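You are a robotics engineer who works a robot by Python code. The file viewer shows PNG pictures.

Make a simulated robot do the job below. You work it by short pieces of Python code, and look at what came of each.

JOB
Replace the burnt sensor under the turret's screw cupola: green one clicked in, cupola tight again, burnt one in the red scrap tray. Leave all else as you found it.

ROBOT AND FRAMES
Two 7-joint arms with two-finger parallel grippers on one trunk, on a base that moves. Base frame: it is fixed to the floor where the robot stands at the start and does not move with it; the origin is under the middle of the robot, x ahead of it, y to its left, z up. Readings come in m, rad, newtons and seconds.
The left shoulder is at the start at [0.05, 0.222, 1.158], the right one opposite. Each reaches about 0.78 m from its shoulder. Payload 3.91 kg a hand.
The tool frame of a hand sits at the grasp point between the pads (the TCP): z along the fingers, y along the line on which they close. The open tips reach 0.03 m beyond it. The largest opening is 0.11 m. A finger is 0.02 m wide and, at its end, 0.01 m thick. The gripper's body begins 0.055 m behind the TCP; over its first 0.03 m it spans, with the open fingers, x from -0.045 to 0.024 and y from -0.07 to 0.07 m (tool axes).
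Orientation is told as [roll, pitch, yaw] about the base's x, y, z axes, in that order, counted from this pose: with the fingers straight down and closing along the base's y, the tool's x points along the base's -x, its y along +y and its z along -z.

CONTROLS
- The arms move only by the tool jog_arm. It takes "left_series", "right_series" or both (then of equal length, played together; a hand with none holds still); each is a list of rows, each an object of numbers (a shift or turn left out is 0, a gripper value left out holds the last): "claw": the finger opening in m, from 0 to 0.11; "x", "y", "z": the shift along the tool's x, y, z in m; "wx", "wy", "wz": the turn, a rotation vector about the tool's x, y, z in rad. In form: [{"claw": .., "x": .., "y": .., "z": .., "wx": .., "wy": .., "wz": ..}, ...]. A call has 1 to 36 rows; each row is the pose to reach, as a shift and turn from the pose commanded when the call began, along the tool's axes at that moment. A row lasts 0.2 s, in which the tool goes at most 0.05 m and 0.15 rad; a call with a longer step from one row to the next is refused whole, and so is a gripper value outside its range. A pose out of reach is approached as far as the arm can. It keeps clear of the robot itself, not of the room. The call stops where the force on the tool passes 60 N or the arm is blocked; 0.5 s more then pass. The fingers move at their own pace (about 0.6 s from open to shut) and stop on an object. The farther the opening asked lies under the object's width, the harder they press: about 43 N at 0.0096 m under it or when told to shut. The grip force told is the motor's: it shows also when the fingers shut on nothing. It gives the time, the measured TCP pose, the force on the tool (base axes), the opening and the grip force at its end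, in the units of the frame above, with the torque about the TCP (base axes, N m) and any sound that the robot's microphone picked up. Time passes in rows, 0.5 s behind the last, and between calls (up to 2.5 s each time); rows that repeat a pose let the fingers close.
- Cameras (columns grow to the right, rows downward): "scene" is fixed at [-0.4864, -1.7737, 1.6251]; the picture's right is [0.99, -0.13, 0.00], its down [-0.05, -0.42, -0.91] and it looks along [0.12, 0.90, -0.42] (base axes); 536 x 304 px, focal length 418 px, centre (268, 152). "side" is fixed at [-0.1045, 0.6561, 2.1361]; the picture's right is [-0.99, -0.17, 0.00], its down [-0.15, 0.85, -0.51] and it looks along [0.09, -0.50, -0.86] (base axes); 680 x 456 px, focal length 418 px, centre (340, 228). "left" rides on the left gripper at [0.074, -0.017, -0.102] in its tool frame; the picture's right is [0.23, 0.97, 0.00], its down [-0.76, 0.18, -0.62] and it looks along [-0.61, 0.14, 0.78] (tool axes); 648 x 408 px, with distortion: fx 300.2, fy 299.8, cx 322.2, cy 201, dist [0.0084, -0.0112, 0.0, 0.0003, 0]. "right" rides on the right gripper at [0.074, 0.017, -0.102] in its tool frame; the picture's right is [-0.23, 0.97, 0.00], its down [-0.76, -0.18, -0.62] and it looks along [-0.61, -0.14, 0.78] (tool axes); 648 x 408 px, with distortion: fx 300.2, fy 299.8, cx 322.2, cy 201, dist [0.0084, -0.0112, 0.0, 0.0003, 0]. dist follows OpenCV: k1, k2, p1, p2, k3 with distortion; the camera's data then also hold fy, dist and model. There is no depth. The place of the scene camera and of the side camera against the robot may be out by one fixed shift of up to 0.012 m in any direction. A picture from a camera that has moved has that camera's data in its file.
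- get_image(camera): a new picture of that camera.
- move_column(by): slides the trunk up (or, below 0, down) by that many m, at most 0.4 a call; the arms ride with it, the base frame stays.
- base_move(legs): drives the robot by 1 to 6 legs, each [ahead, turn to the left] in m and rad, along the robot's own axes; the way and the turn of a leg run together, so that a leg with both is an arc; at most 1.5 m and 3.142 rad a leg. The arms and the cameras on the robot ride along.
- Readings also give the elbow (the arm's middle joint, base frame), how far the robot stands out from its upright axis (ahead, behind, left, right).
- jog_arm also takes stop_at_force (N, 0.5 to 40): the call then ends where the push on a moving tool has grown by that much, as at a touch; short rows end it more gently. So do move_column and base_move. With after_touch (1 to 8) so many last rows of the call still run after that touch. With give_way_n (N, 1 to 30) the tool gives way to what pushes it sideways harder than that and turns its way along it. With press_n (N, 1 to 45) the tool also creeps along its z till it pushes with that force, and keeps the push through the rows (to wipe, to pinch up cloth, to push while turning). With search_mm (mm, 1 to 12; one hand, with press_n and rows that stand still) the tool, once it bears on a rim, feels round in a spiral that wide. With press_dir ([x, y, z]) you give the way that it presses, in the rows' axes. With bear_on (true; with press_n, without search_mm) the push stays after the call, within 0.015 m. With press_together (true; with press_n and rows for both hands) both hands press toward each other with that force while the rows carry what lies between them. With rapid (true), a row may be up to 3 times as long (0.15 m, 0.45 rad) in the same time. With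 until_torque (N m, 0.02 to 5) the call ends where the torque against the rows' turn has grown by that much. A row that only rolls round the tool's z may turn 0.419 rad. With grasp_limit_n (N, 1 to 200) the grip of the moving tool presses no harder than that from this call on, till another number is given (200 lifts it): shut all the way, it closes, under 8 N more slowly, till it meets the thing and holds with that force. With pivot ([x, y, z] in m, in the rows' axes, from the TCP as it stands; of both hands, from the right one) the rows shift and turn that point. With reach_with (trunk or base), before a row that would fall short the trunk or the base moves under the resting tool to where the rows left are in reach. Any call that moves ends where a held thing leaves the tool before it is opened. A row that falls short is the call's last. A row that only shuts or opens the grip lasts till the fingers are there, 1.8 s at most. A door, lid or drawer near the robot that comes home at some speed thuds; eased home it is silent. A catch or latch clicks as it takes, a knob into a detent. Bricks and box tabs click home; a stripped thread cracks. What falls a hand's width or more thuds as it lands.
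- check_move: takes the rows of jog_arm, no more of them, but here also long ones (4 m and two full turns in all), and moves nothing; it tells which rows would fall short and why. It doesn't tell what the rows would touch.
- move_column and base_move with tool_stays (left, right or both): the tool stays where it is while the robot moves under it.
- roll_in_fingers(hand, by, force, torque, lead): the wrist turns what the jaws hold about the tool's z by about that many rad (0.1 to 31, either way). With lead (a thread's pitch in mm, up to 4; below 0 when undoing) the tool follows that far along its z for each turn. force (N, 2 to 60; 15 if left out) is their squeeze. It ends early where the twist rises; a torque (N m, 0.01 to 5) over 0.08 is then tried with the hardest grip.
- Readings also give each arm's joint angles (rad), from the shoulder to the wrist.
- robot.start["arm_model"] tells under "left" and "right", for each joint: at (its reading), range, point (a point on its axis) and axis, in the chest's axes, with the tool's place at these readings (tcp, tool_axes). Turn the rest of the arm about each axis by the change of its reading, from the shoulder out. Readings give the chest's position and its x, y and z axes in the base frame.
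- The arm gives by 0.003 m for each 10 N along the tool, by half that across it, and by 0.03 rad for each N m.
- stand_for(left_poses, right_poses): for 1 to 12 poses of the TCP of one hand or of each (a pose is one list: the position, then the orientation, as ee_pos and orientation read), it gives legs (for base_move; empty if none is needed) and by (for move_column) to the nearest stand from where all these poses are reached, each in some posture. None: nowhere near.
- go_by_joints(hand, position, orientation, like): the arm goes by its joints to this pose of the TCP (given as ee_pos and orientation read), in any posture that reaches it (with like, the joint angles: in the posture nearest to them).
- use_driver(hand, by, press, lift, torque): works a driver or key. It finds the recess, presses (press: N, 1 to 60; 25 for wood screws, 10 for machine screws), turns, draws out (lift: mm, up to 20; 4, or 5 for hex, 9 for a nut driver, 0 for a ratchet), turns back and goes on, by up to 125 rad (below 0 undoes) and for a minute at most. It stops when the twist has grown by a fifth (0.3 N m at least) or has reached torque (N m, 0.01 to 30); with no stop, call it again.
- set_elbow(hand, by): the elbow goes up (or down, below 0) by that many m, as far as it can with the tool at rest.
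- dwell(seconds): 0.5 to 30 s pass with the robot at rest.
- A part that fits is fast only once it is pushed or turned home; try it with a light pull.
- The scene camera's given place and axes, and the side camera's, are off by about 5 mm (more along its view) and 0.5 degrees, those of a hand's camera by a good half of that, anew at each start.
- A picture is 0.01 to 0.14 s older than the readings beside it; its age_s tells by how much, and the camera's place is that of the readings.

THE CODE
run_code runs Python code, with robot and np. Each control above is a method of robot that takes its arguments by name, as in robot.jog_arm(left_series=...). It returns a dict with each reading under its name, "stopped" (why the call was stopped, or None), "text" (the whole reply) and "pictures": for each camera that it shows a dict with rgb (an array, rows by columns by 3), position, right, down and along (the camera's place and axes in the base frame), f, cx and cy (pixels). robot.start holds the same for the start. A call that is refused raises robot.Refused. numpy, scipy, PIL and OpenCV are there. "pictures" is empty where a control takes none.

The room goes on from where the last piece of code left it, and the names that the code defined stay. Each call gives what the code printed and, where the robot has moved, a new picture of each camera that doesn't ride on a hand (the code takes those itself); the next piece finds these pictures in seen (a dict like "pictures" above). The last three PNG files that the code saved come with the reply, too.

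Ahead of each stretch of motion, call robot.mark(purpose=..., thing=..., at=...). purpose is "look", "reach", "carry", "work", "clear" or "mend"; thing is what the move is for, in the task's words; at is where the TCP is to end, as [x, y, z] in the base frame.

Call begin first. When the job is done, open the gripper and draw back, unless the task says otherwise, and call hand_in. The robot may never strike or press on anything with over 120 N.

Request:
begin()

```text
The code runs in /workdir/runs/start0.
clock: 0.0
left_ee_pos: [0.2474, 0.1297, 1.1089]
left_orientation: [0.0, 0.0, 0.002]
left_contact_force: [-0.3, 0.1, 0.5]
left_moment: [0.0, -0.02, 0.03]
left_grip_width: 0.1099
left_grasp_force: 0.1
left_joint angles: [1.986, 0.766, -1.363, 2.361, 2.136, -1.689, 1.663]
left_elbow: [0.257, 0.4144, 1.2576]
right_ee_pos: [0.2707, -0.0689, 1.1048]
right_orientation: [0.001, 0.0, 0.001]
right_contact_force: [-0.1, 0.7, -0.1]
right_moment: [-0.01, -0.01, 0.01]
right_grip_width: 0.11
right_grasp_force: 0.1
right_joint angles: [1.669, 0.447, -1.119, 2.201, -1.192, 1.906, -1.304]
right_elbow: [0.3244, -0.3359, 1.1904]
trunk travel left (down, up): [-0.4, 0.082]
robot x, y, heading: [0.0007, 0.0003, 0.001]
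stands out: [0.388, 0.293, 0.478, 0.4]
chest position: [-0.0009, -0.0004, 1.1592]
chest axes: [[1.0, 0.0, 0.0], [0.0, 1.0, 0.0], [0.0, 0.0, 1.0]]
at 0 s; pictures: scene, side
```

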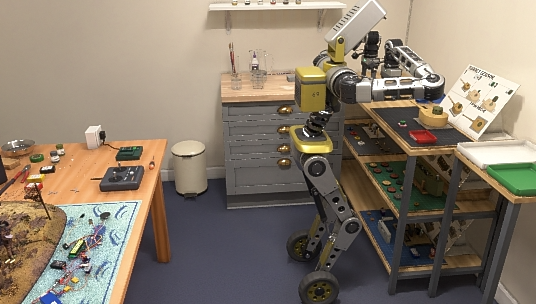

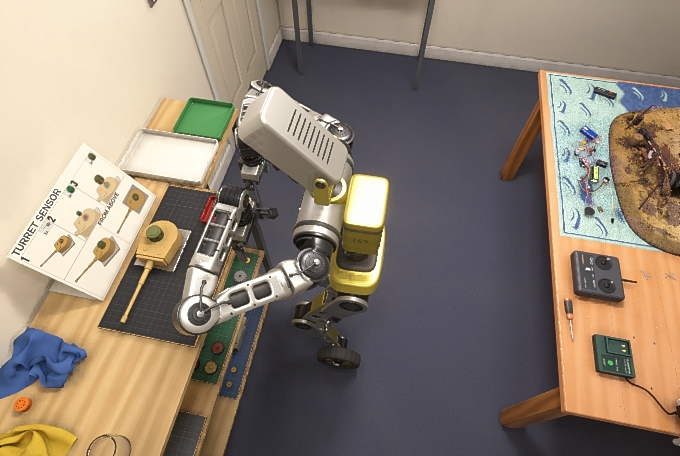

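```python
from PIL import Image
import cv2, json
def save(p, name, box=None, s=1):
    im = Image.fromarray(np.asarray(p['rgb']).astype(np.uint8))
    if box: im = im.crop(box)
    if s!=1: im = im.resize((int(im.width*s), int(im.height*s)), Image.LANCZOS)
    im.save(name)
print(robot.start.keys())
P0 = robot.start['pictures']
for k,v in P0.items(): print(k, {a:b for a,b in v.items() if a!='rgb'})
L = robot.get_image(camera='left'); R = robot.get_image(camera='right')
print(L.keys())
for r in (L,R):
  for k,v in r['pictures'].items(): print(k, {a:b for a,b in v.items() if a!='rgb'})
save(P0['side'],'side_z.png',(0,130,260,350),4)
save(L['pictures']['left'],'l.png',None,2)
save(R['pictures']['right'],'r.png',None,2)
print(robot.start['arm_model'])
```

```text
dict_keys(['stopped', 'text', 'clock', 'left_ee_pos', 'left_orientation', 'left_contact_force', 'left_moment', 'left_grip_width', 'left_grasp_force', 'left_joint angles', 'left_elbow', 'right_ee_pos', 'right_orientation', 'right_contact_force', 'right_moment', 'right_grip_width', 'right_grasp_force', 'right_joint angles', 'right_elbow', 'trunk travel left (down, up)', 'robot x, y, heading', 'stands out', 'chest position', 'chest axes', 'pictures', 'arm_model'])
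scene {'position': array([-0.4864, -1.7737,  1.6251]), 'right': array([ 0.9916, -0.1292,  0.    ]), 'down': array([-0.0541, -0.4153, -0.9081]), 'along': array([ 0.1173,  0.9004, -0.4188]), 'f': 417.6, 'cx': 268.0, 'cy': 152.0, 'age_s': 0.074}
right {'position': array([ 0.1961, -0.0517,  1.2058]), 'right': array([0.2264, 0.9741, 0.0019]), 'down': array([ 0.7627, -0.1785,  0.6216]), 'along': array([ 0.6058, -0.1392, -0.7833]), 'f': 300.2, 'cx': 322.2, 'cy': 201.0, 'fy': 299.8, 'dist': array([ 0.0084, -0.0112,  0.    ,  0.0003,  0.    ]), 'model': 'radial', 'age_s': 0.048}
left {'position': array([0.1739, 0.1125, 1.2114]), 'right': array([-2.278e-01,  9.737e-01, -8.000e-04]), 'down': array([0.7619, 0.1788, 0.6225]), 'along': array([ 0.6064,  0.1412, -0.7826]), 'f': 300.2, 'cx': 322.2, 'cy': 201.0, 'fy': 299.8, 'dist': array([ 0.0084, -0.0112,  0.    ,  0.0003,  0.    ]), 'model': 'radial', 'age_s': 0.048}
side {'position': array([-0.1045,  0.6561,  2.1361]), 'right': array([-0.9852, -0.1712,  0.    ]), 'down': array([-0.1473,  0.8478, -0.5095]), 'along': array([ 0.0872, -0.502 , -0.8605]), 'f': 418.2, 'cx': 340.0, 'cy': 228.0, 'age_s': 0.073}
dict_keys(['stopped', 'text', 'taken', 'pictures'])
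left {'position': array([0.1739, 0.1125, 1.2114]), 'right': array([-2.278e-01,  9.737e-01, -8.000e-04]), 'down': array([0.7619, 0.1788, 0.6225]), 'along': array([ 0.6064,  0.1412, -0.7826]), 'f': 300.2, 'cx': 322.2, 'cy': 201.0, 'fy': 299.8, 'dist': array([ 0.0084, -0.0112,  0.    ,  0.0003,  0.    ]), 'model': 'radial', 'age_s': 0.048}
right {'position': array([ 0.1961, -0.0517,  1.2058]), 'right': array([0.2264, 0.9741, 0.0019]), 'down': array([ 0.7627, -0.1785,  0.6216]), 'along': array([ 0.6058, -0.1392, -0.7833]), 'f': 300.2, 'cx': 322.2, 'cy': 201.0, 'fy': 299.8, 'dist': array([ 0.0084, -0.0112,  0.    ,  0.0003,  0.    ]), 'model': 'radial', 'age_s': 0.048}
{'left': {'at': [1.98549, 0.76655, -1.36275, 2.36195, 2.13681, -1.6893, 1.66312], 'range': [[-1.15192, 2.96706], [-0.40143, 2.56563], [-2.56563, 2.56563], [0.03491, 2.51327], [-2.86234, 2.86234], [-2.00713, 2.00713], [-3.00197, 3.00197]], 'point': [[0.05, 0.1578, 0.0], [0.05, 0.2222, 0.0], [0.1089, 0.2842, 0.0259], [0.257, 0.4146, 0.0956], [0.2655, 0.3232, 0.1172], [0.2477, 0.1295, 0.1405], [0.2478, 0.1295, 0.0855]], 'axis': [[0.0, -1.0, 0.0], [-0.403, 0.0, 0.9152], [-0.6593, -0.6936, -0.2903], [0.5254, -0.1488, -0.8377], [0.0908, 0.9888, -0.1187], [-0.9958, 0.0914, -0.0006], [-0.0006, 0.0005, 1.0]], 'slides': [False, False, False, False, False, False, False], 'tcp': [0.2478, 0.1294, -0.0495], 'tool_axes': [[-1.0, -0.0009, -0.0006], [-0.0009, 1.0, -0.0005], [0.0006, -0.0005, -1.0]]}, 'right': {'at': [1.66784, 0.44593, -1.11945, 2.20069, -1.19258, 1.90607, -1.30324], 'range': [[-1.15192, 2.96706], [-0.40143, 2.56563], [-2.56563, 2.56563], [0.03491, 2.51327], [-2.86234, 2.86234], [-2.00713, 2.00713], [-3.00197, 3.00197]], 'point': [[0.05, -0.1578, 0.0], [0.05, -0.2222, 0.0], [0.1302, -0.2607, 0.0078], [0.3241, -0.3344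, 0.0354], [0.3196, -0.2479, 0.0728], [0.2704, -0.0697, 0.1374], [0.2704, -0.0696, 0.0824]], 'axis': [[0.0, -1.0, 0.0], [0.0968, 0.0, -0.9953], [0.898, -0.4313, 0.0873], [-0.2744, -0.3935, 0.8774], [-0.2508, 0.9101, 0.3298], [-0.964, -0.2658, 0.0003], [-0.0005, 0.0006, -1.0]], 'slides': [False, False, False, False, False, False, False], 'tcp': [0.2704, -0.0695, -0.0526], 'tool_axes': [[-1.0, -0.0015, 0.0005], [-0.0015, 1.0, 0.0007], [-0.0005, 0.0006, -1.0]]}}
at 0 s; pictures: side_z.png, l.png, r.png
```

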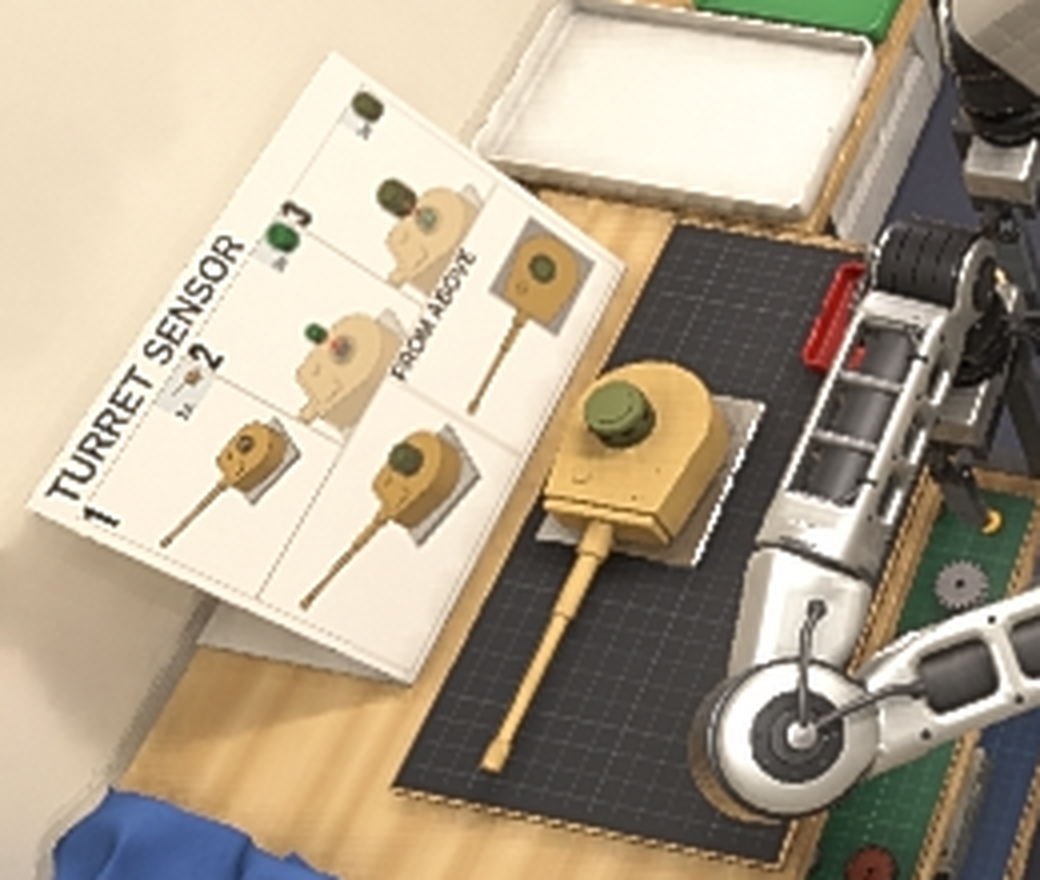

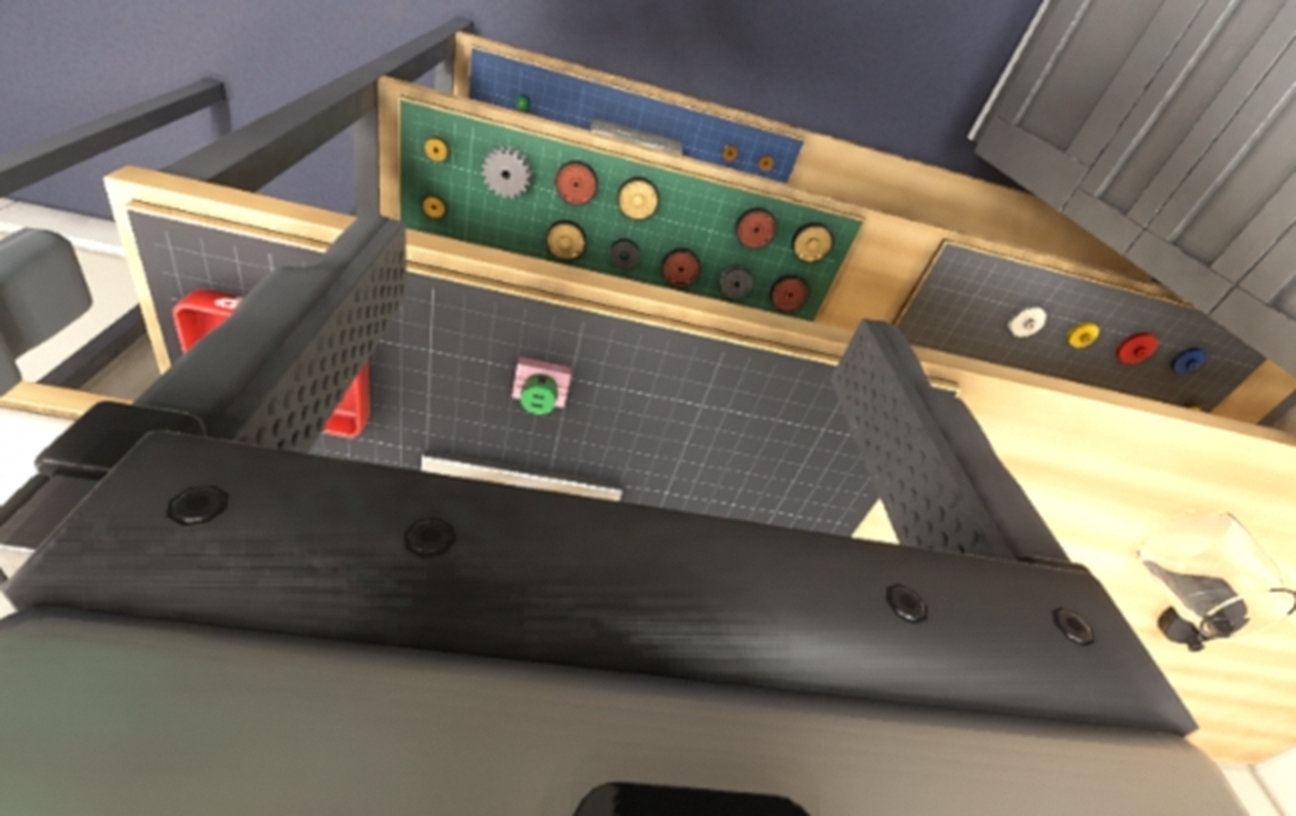

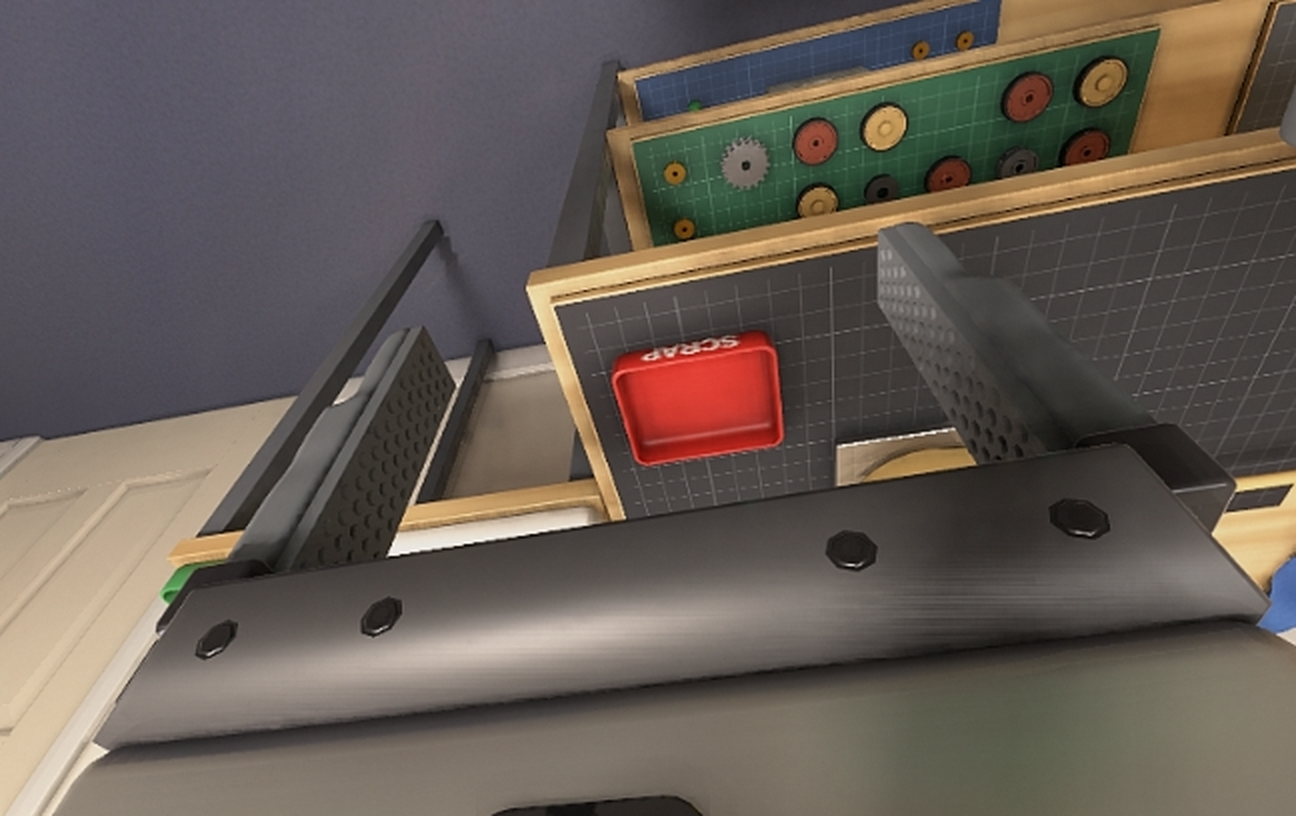

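```python
PL0=L['pictures']['left']; PR0=R['pictures']['right']
save(P0['scene'],'scene_z.png',(380,55,536,175),7)
save(PL0,'l_z.png',(200,150,330,260),9)
im=Image.fromarray(P0['side']['rgb']).crop((0,135,165,305)).resize((165*7,170*7),Image.BICUBIC).rotate(-58,Image.BICUBIC,expand=True); im.save('sheet.png')
```

```text
at 0 s; pictures: scene_z.png, l_z.png, sheet.png
```

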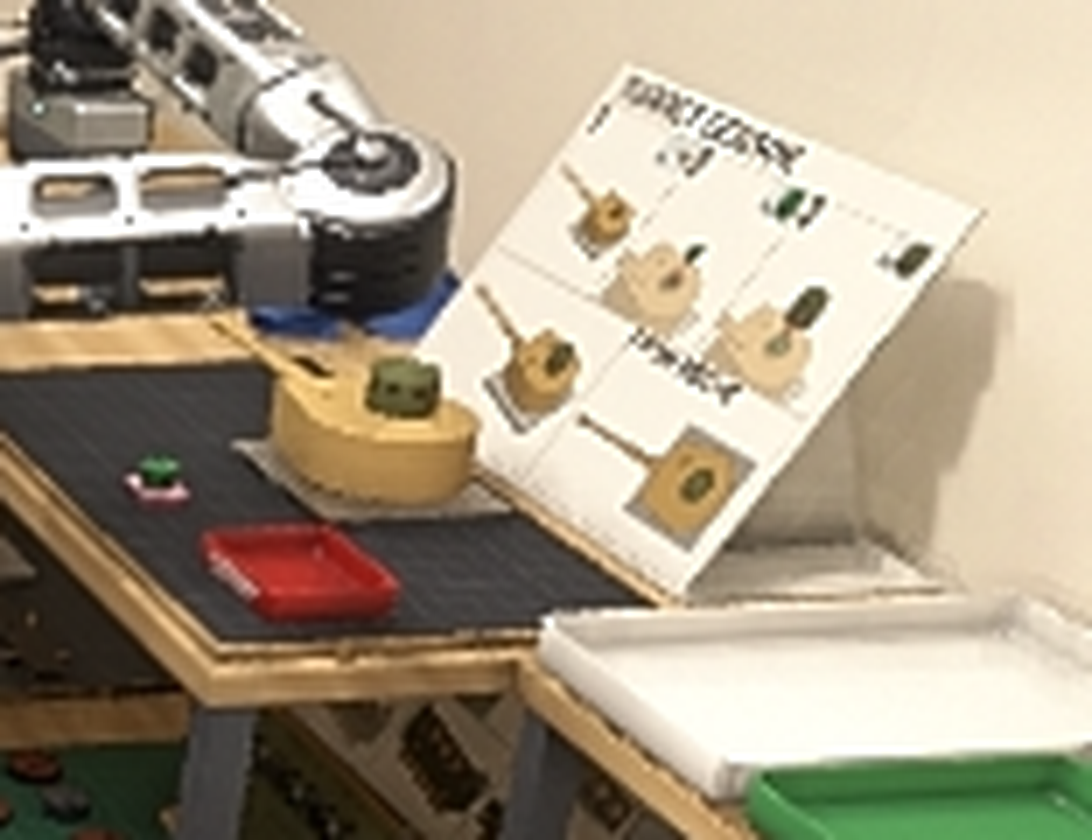

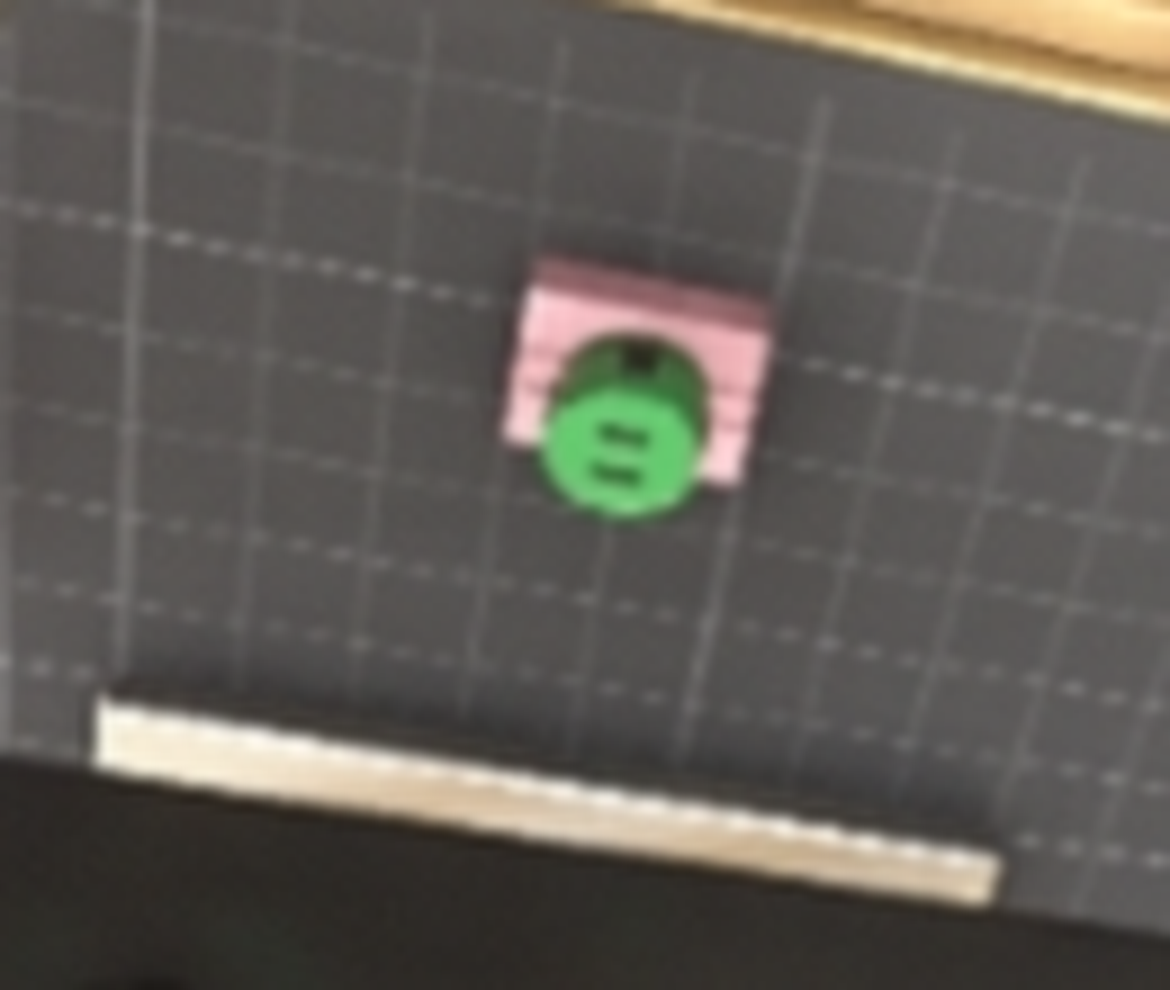

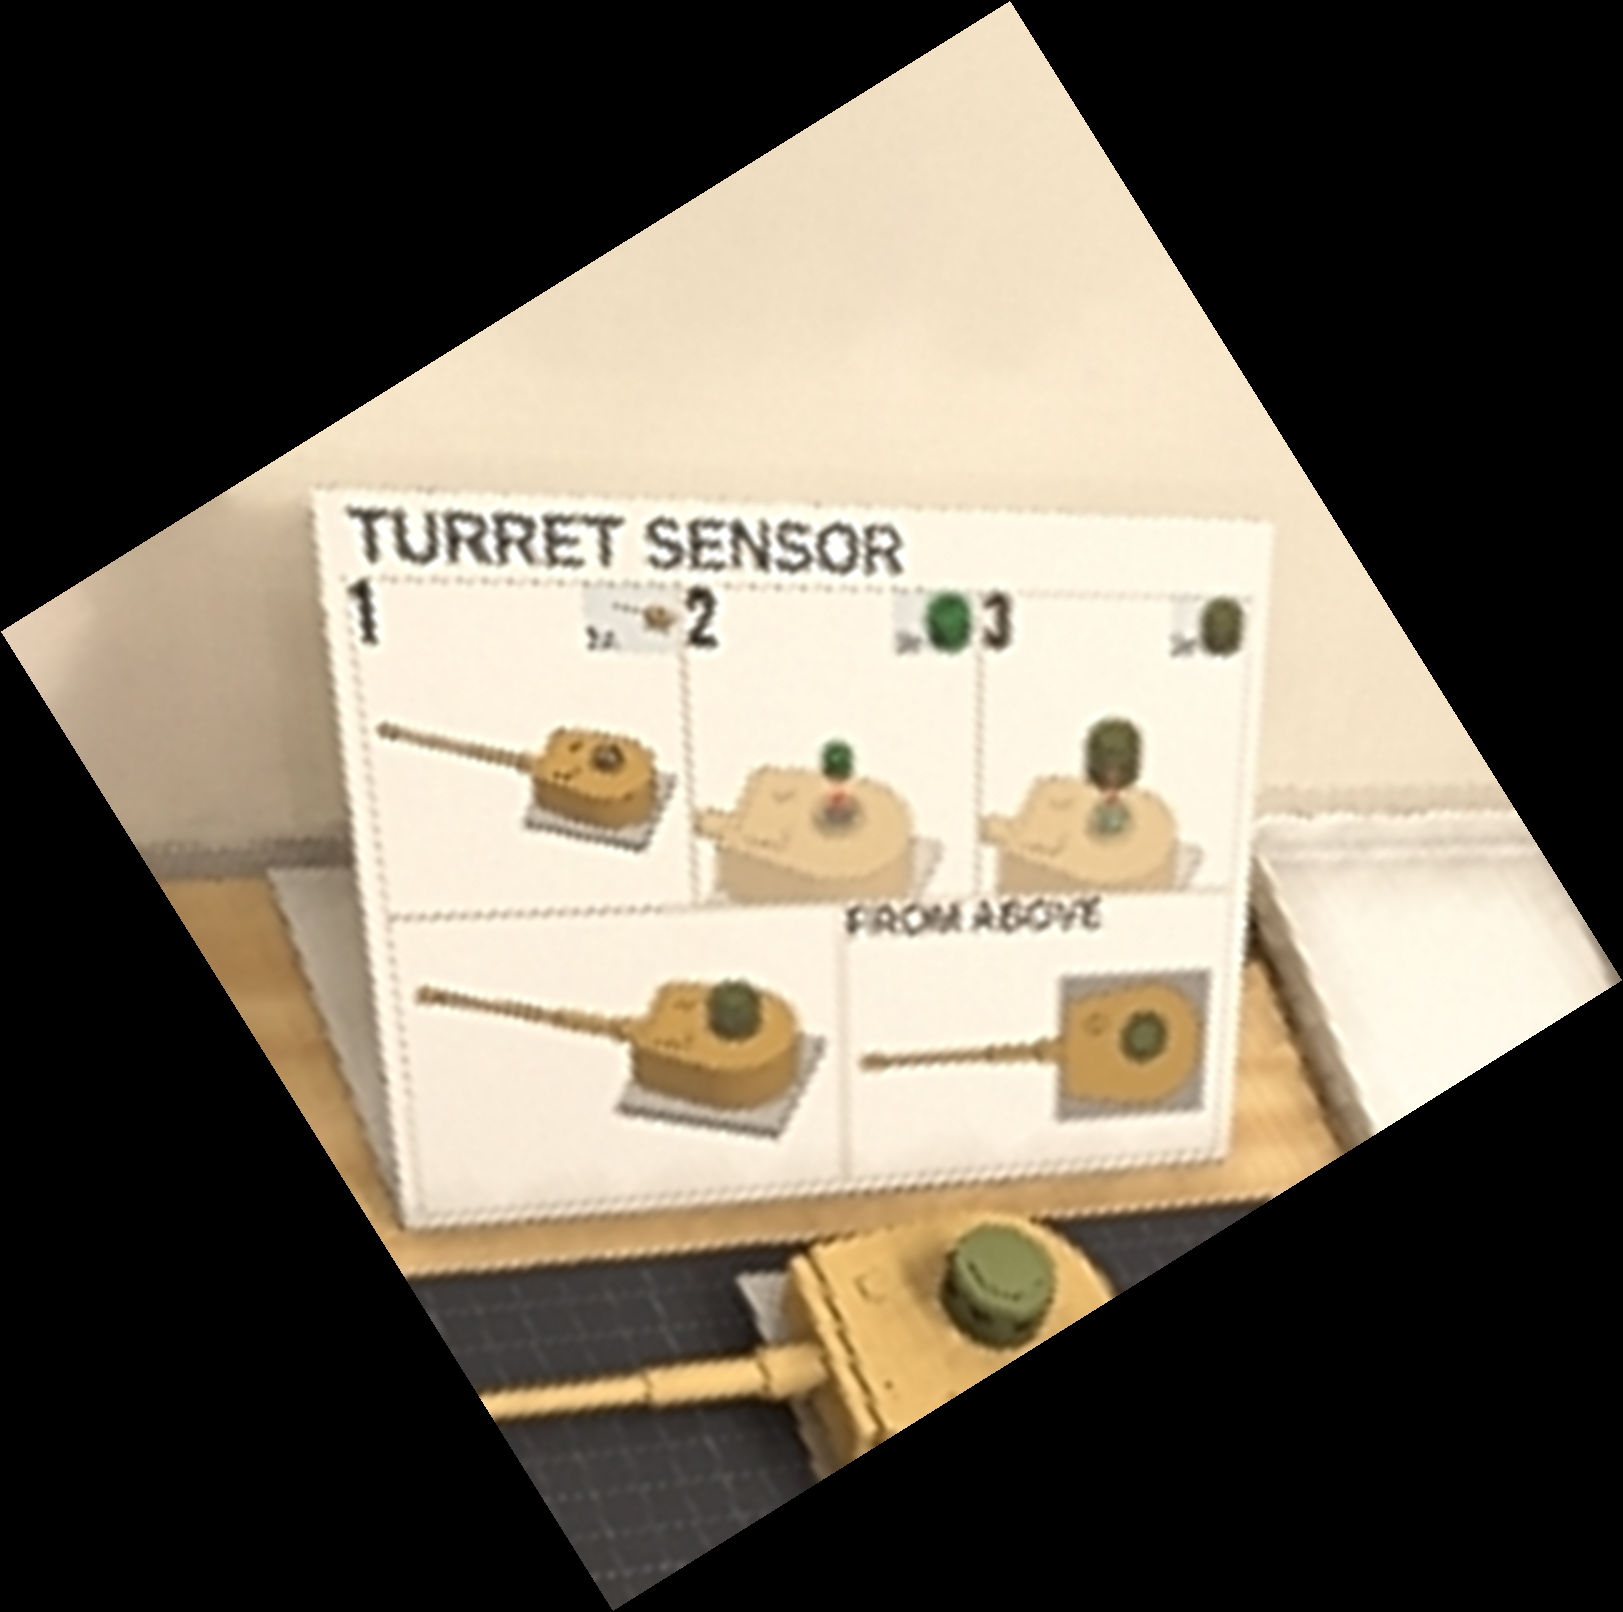

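```python
from scipy.spatial.transform import Rotation as Rot
def ray(p,u,v):
    if 'dist' in p:
        K=np.array([[p['f'],0,p['cx']],[0,p['fy'],p['cy']],[0,0,1]])
        x,y=cv2.undistortPoints(np.array([[[u,v]]],float),K,np.array(p['dist'],float))[0,0]
    else:
        x,y=(u-p['cx'])/p['f'],(v-p['cy'])/p['f']
    d=x*np.array(p['right'])+y*np.array(p['down'])+np.array(p['along'])
    return np.array(p['position']),d/np.linalg.norm(d)
def tri(*obs):
    A=np.zeros((3,3));b=np.zeros(3);rs=[]
    for p,u,v in obs:
        o,d=ray(p,u,v);M=np.eye(3)-np.outer(d,d);A+=M;b+=M@o;rs.append((o,M))
    X=np.linalg.solve(A,b)
    return X.round(4),[round(float(np.linalg.norm(M@(X-o))),4) for o,M in rs]
def onz(p,u,v,z):
    o,d=ray(p,u,v);return (o+d*(z-o[2])/d[2])
def proj(p,X):
    X=np.atleast_2d(X)-p['position']
    c=np.stack([X@p['right'],X@p['down'],X@p['along']],1)
    x=c[:,0]/c[:,2];y=c[:,1]/c[:,2]
    if 'dist' in p:
        k1,k2,p1,p2,k3=p['dist'];r2=x*x+y*y;f=1+k1*r2+k2*r2*r2+k3*r2**3
        x,y=x*f+2*p1*x*y+p2*(r2+2*x*x),y*f+p1*(r2+2*y*y)+2*p2*x*y
    return np.stack([p['cx']+p['f']*x,p['cy']+p.get('fy',p['f'])*y],1)
S,Sd=P0['scene'],P0['side']
print('cupola top',tri((Sd,155,231.3),(S,437.9,107.4)))
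print('green top',tri((PL0,269.1,200.2),(S,402.7,121.3)))
print('plate corner near right',tri((PL0,200+100/9,150+700/9),(PR0,836/2,444/2)), tri((PL0,200+100/9,150+700/9),(PR0,836/2,444/2),(Sd,766/4,130+403/4)))
print('plate corner near left',tri((PL0,200+1000/9,150+858/9),(Sd,696/4,130+565/4)))
print('mat corner',tri((PL0,130/2,205/2),(PR0,553/2,303/2)),tri((PL0,130/2,205/2),(PR0,553/2,303/2),(S,380+222/7,55+642/7)))
print('table corner',tri((PL0,105/2,178/2),(PR0,527/2,287/2)))
print('gear',tri((PL0,506/2,174/2),(PR0,746/2,165/2)))
print('sheet top L',tri((Sd,25/4,130+510/4),(S,380+628/7,55+62/7)))
print('sheet top R',tri((Sd,332/4,130+52/4),(S,380+985/7,55+208/7)))
print('sheet bot R',tri((Sd,627/4,130+265/4),(S,380+685/7,55+597/7)))
```

```text
cupola top (array([0.6088, 0.0828, 0.9553]), [0.0004, 0.0004])
green top (array([0.443 , 0.0994, 0.8837]), [0.0003, 0.0003])
plate corner near right (array([0.5224, 0.0191, 0.8768]), [0.0006, 0.0006]) (array([0.5317, 0.0186, 0.8695]), [0.0018, 0.003, 0.0029])
plate corner near left (array([0.5364, 0.1769, 0.8692]), [0.0017, 0.0017])
mat corner (array([ 0.3662, -0.1503,  0.8672]), [0.0001, 0.0001]) (array([ 0.3727, -0.1555,  0.8588]), [0.0022, 0.0031, 0.0037])
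table corner (array([ 0.355 , -0.1644,  0.8614]), [0.0004, 0.0004])
gear (array([0.4217, 0.0114, 0.5288]), [0.0002, 0.0002])
sheet top L (array([0.8797, 0.3076, 1.1142]), [0.0003, 0.0003])
sheet top R (array([ 0.8705, -0.1117,  1.1154]), [0.0005, 0.0005])
sheet bot R (array([ 0.7239, -0.1115,  0.853 ]), [0.0007, 0.0007])
at 0 s; pictures: none, as the robot has not moved
```

```python
save(S,'a.png',(270,100,430,304),5)
save(Sd,'b.png',(180,200,400,400),5)
print('tray',[onz(PR0,u/2,v/2,0.885).round(3) for u,v in [(612,372),(775,342),(783,440),(637,465)]])
lp=[[0.609,0.083,0.94,0,0,0],[0.609,0.083,1.03,0,0,0]]
rp=[[0.609,0.083,0.93,0,0,0],[0.609,0.083,1.02,0,0,0],[0.443,0.099,0.88,0,0,0],[0.43,-0.075,0.90,0,0,0]]
for a in [dict(left_poses=lp),dict(right_poses=rp),dict(left_poses=lp,right_poses=rp)]:
    try:
        r=robot.stand_for(**a); print(r)
    except Exception as e: print(e)
```

```text
tray [array([ 0.415, -0.124,  0.885]), array([ 0.416, -0.017,  0.885]), array([ 0.501, -0.02 ,  0.885]), array([ 0.501, -0.128,  0.885])]
{'stopped': None, 'text': 'legs: [[0.0, -0.524]]\nby: 0.0', 'legs': [[0.0, -0.524]], 'by': 0.0, 'pictures': {}}
{'stopped': None, 'text': 'legs: [[0.0, -1.571], [-0.15, 0.0], [0.0, 2.094]]\nby: 0.0', 'legs': [[0.0, -1.571], [-0.15, 0.0], [0.0, 2.094]], 'by': 0.0, 'pictures': {}}
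{'stopped': None, 'text': 'legs: None\nby: None', 'legs': None, 'by': None, 'pictures': {}}
at 0 s; pictures: scene, side, a.png, b.png
```

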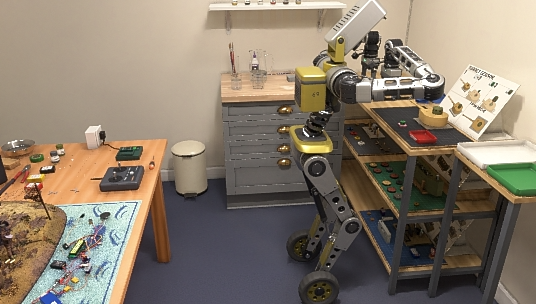

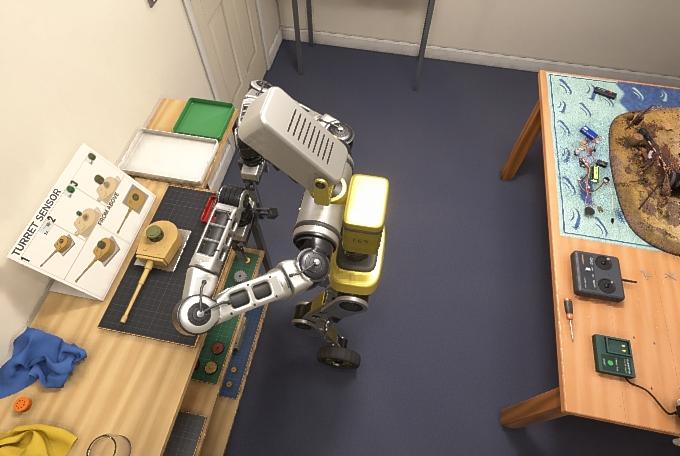

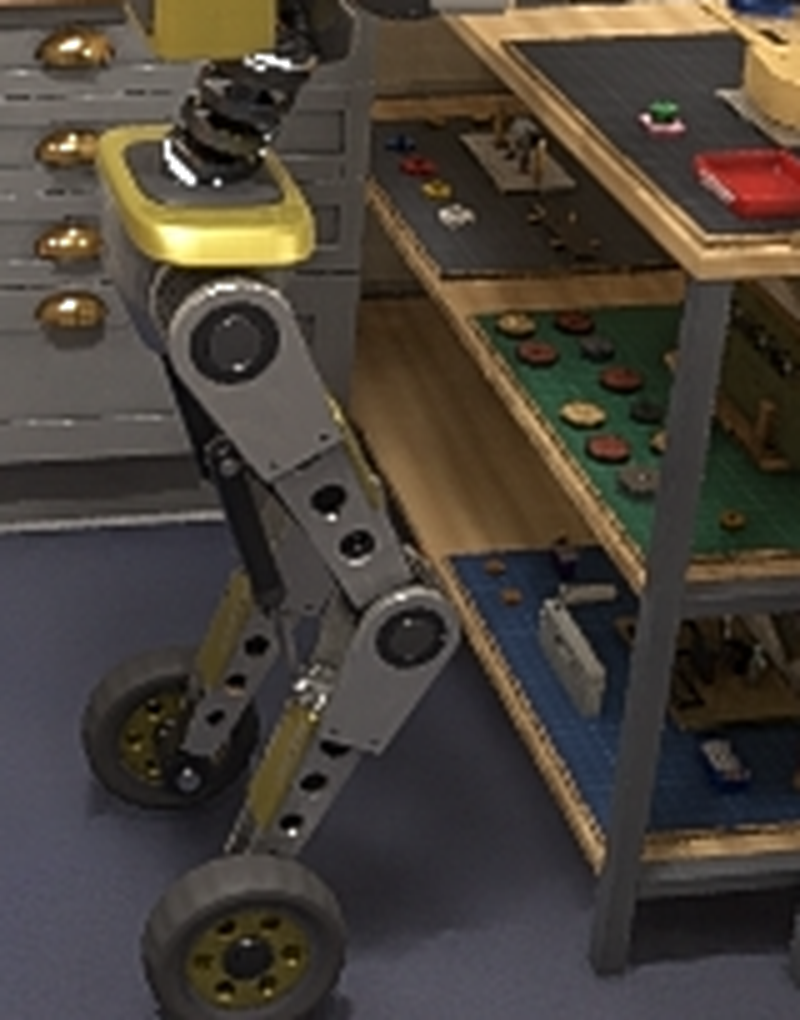

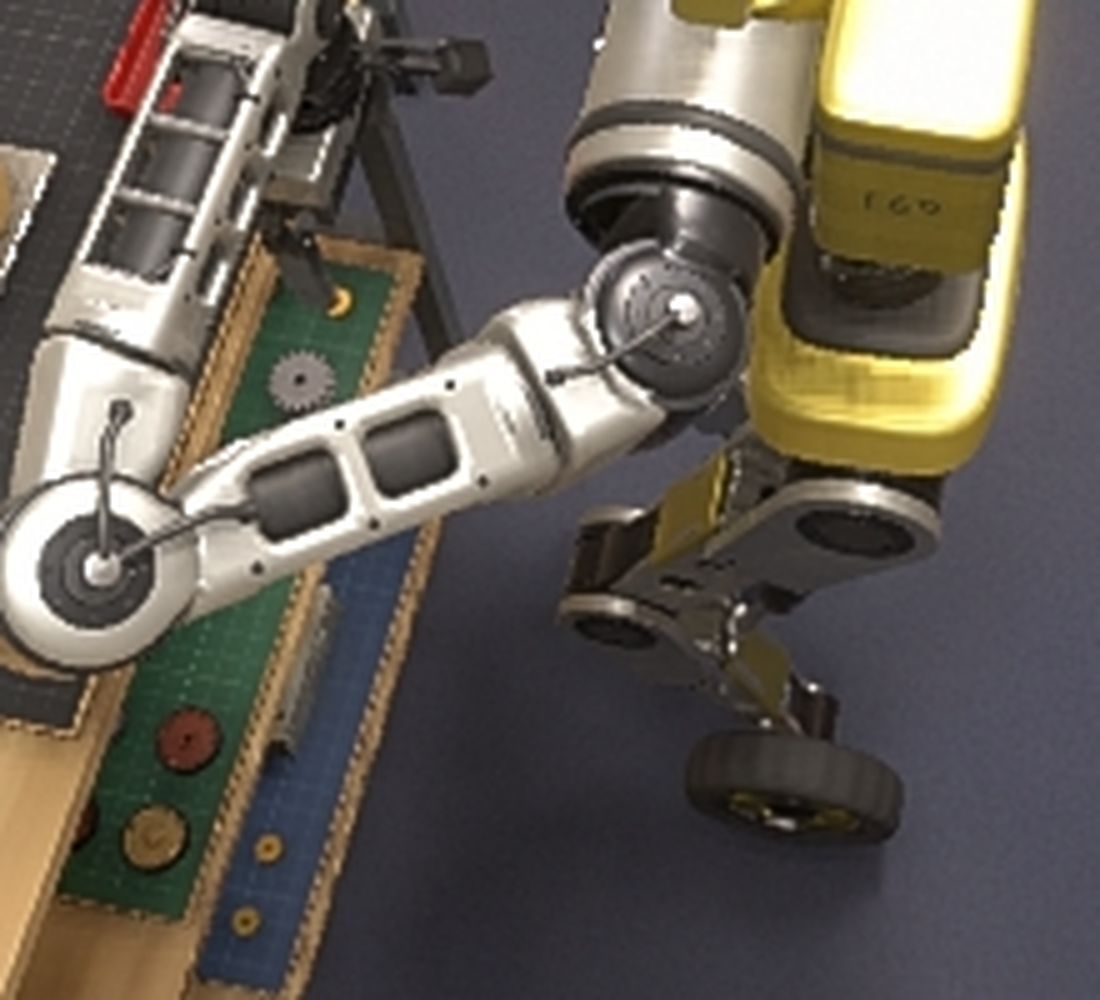

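```python
def ony(p,u,v,y):
    o,d=ray(p,u,v);return (o+d*(y-o[1])/d[1])
for y in (0.15,0.18,0.21,0.24):
    print(y,'knee R',ony(S,362,226,-y).round(3),'knee L',ony(Sd,292,322.4,y).round(3),'wheel',ony(S,270+247/5,100+958/5,-y-0.05).round(3), ony(Sd,180+785/5,200+815/5,y+0.05).round(3))
print('shelf2 corner',tri((PL0,378/2,78/2),(PR0,608/2,132/2)),'shelf3',tri((PL0,456/2,33/2),(PR0,618/2,70/2)))
AM=robot.start['arm_model']
def fk(hand,q,chest=np.array([0,0,1.1592]),Rc=np.eye(3),allpts=False):
    m=AM[hand];Rr=np.eye(3);t=np.zeros(3);pts=[]
    for i in range(7):
        a=np.array(m['axis'][i]);a/=np.linalg.norm(a);p=np.array(m['point'][i])
        pts.append(chest+Rc@(Rr@p+t))
        Ri=Rot.from_rotvec(a*(q[i]-m['at'][i])).as_matrix()
        t=t+Rr@(p-Ri@p);Rr=Rr@Ri
    pos=chest+Rc@(Rr@np.array(m['tcp'])+t);Rt=Rc@Rr@np.array(m['tool_axes']).T
    return (pos,Rt,pts) if allpts else (pos,Rt)
for h in ('left','right'):
    pos,Rt,pts=fk(h,AM[h]['at'],allpts=True)
    print(h,pos,np.linalg.norm(pts[3]-pts[1]),np.linalg.norm(pts[5]-pts[3]),np.linalg.norm(pos-pts[5]))
R0=np.diag([-1.,1,-1])
def Rof(rpy): return Rot.from_euler('xyz',rpy).as_matrix()@R0
cur={k:v for k,v in robot.start.items()}
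def rowto(hand,pos,Rt,claw=None,st=None):
    st=st or cur
    p0=np.array(st[hand+'_ee_pos']);Rc=Rof(st[hand+'_orientation'])
    d=Rc.T@(np.array(pos)-p0);w=Rot.from_matrix(Rc.T@Rt).as_rotvec()
    r=dict(x=float(d[0]),y=float(d[1]),z=float(d[2]),wx=float(w[0]),wy=float(w[1]),wz=float(w[2]))
    if claw is not None:r['claw']=float(claw)
    return r
for h,p in [('left',[0.609,0.083,0.94]),('left',[0.56,0.083,0.94]),('right',[0.509,0.083,0.93]),('right',[0.529,0.0,0.93]),('right',[0.549,0.0,0.93])]:
    r=robot.check_move(**{h+'_series':[rowto(h,p,R0)]});print(h,p,r['text'])
```

```text
0.15 knee R [ 0.187 -0.15   0.445] knee L [0.186 0.15  0.439] wheel [-0.019 -0.2    0.101] [-0.011  0.2    0.078]
0.18 knee R [ 0.175 -0.18   0.467] knee L [0.169 0.18  0.54 ] wheel [-0.028 -0.23   0.13 ] [-0.017  0.23   0.213]
0.21 knee R [ 0.162 -0.21   0.489] knee L [0.152 0.21  0.641] wheel [-0.037 -0.26   0.159] [-0.023  0.26   0.348]
0.24 knee R [ 0.15  -0.24   0.511] knee L [0.134 0.24  0.741] wheel [-0.046 -0.29   0.188] [-0.029  0.29   0.484]
shelf2 corner (array([ 0.358 , -0.1283,  0.5157]), [0.0002, 0.0002]) shelf3 (array([ 0.3538, -0.1259,  0.199 ]), [0.0022, 0.0022])
left [0.2478 0.1294 1.1097] 0.2983389347705056 0.2887637615768295 0.19000005263157183
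right [ 0.2704 -0.0695  1.1066] 0.2982831037789435 0.2887105470882558 0.1900001052631287
left [0.609, 0.083, 0.94] every row is in reach
left [0.56, 0.083, 0.94] every row is in reach
right [0.509, 0.083, 0.93] every row is in reach
right [0.529, 0.0, 0.93] every row is in reach
right [0.549, 0.0, 0.93] every row is in reach
at 0 s; pictures: scene, side
```

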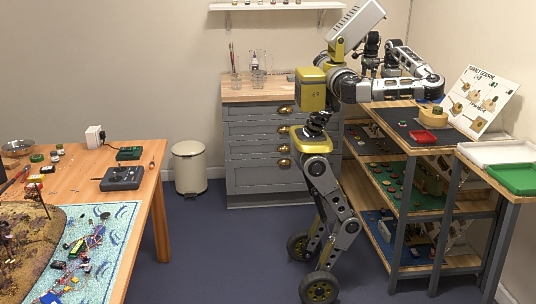

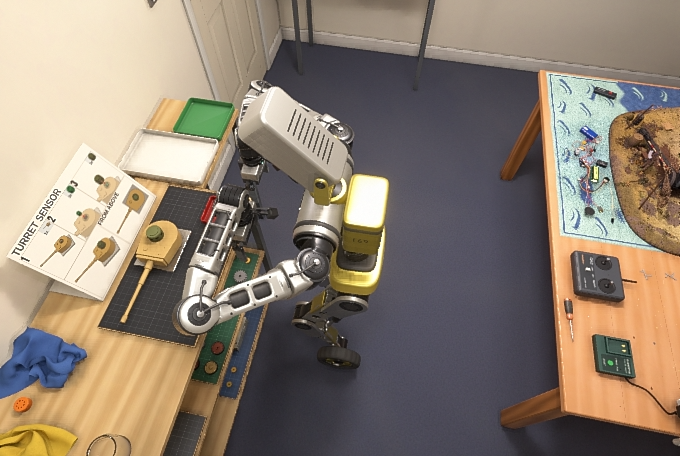

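```python
def upd(r):
    for k,v in r.items():
        if k not in('pictures','text'): cur[k]=v
    return r
robot.mark(purpose='reach',thing='cupola',at=[0.609,0.083,0.957])
r=upd(robot.base_move(legs=[[0.10,0.14]]));print(r['text'])
PL1=robot.get_image(camera='left')['pictures']['left'];PR1=robot.get_image(camera='right')['pictures']['right']
save(PL1,'l.png',None,2);save(PR1,'r.png',None,2)
```

```text
clock: 4.2
left_ee_pos: [0.3051, 0.1584, 1.1093]
left_orientation: [-0.001, 0.001, 0.113]
left_contact_force: [0.0, -0.5, 0.2]
left_moment: [-0.04, 0.0, 0.0]
left_grip_width: 0.1099
left_grasp_force: 0.0
left_joint angles: [1.986, 0.766, -1.363, 2.361, 2.136, -1.689, 1.663]
left_elbow: [0.2812, 0.4434, 1.2545]
right_ee_pos: [0.3506, -0.0356, 1.1054]
right_orientation: [-0.001, -0.001, 0.109]
right_contact_force: [-0.4, -0.3, -1.0]
right_moment: [0.02, 0.05, 0.03]
right_grip_width: 0.11
right_grasp_force: 0.0
right_joint angles: [1.669, 0.447, -1.119, 2.201, -1.192, 1.906, -1.304]
right_elbow: [0.4311, -0.2936, 1.1934]
trunk travel left (down, up): [-0.4, 0.082]
robot x, y, heading: [0.0744, 0.0045, 0.107]
stands out: [0.388, 0.293, 0.478, 0.4]
chest position: [0.0727, 0.0039, 1.1582]
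chest axes: [[0.9939, 0.11, 0.0], [-0.11, 0.9939, 0.0], [0.0, 0.0, 1.0]]
stops so far: 1
stopped in leg 1: the robot was blocked (the scanner: something stands in the base's way); the commanded pose is now the measured one
at 4 s; pictures: scene, side, l.png, r.png
```

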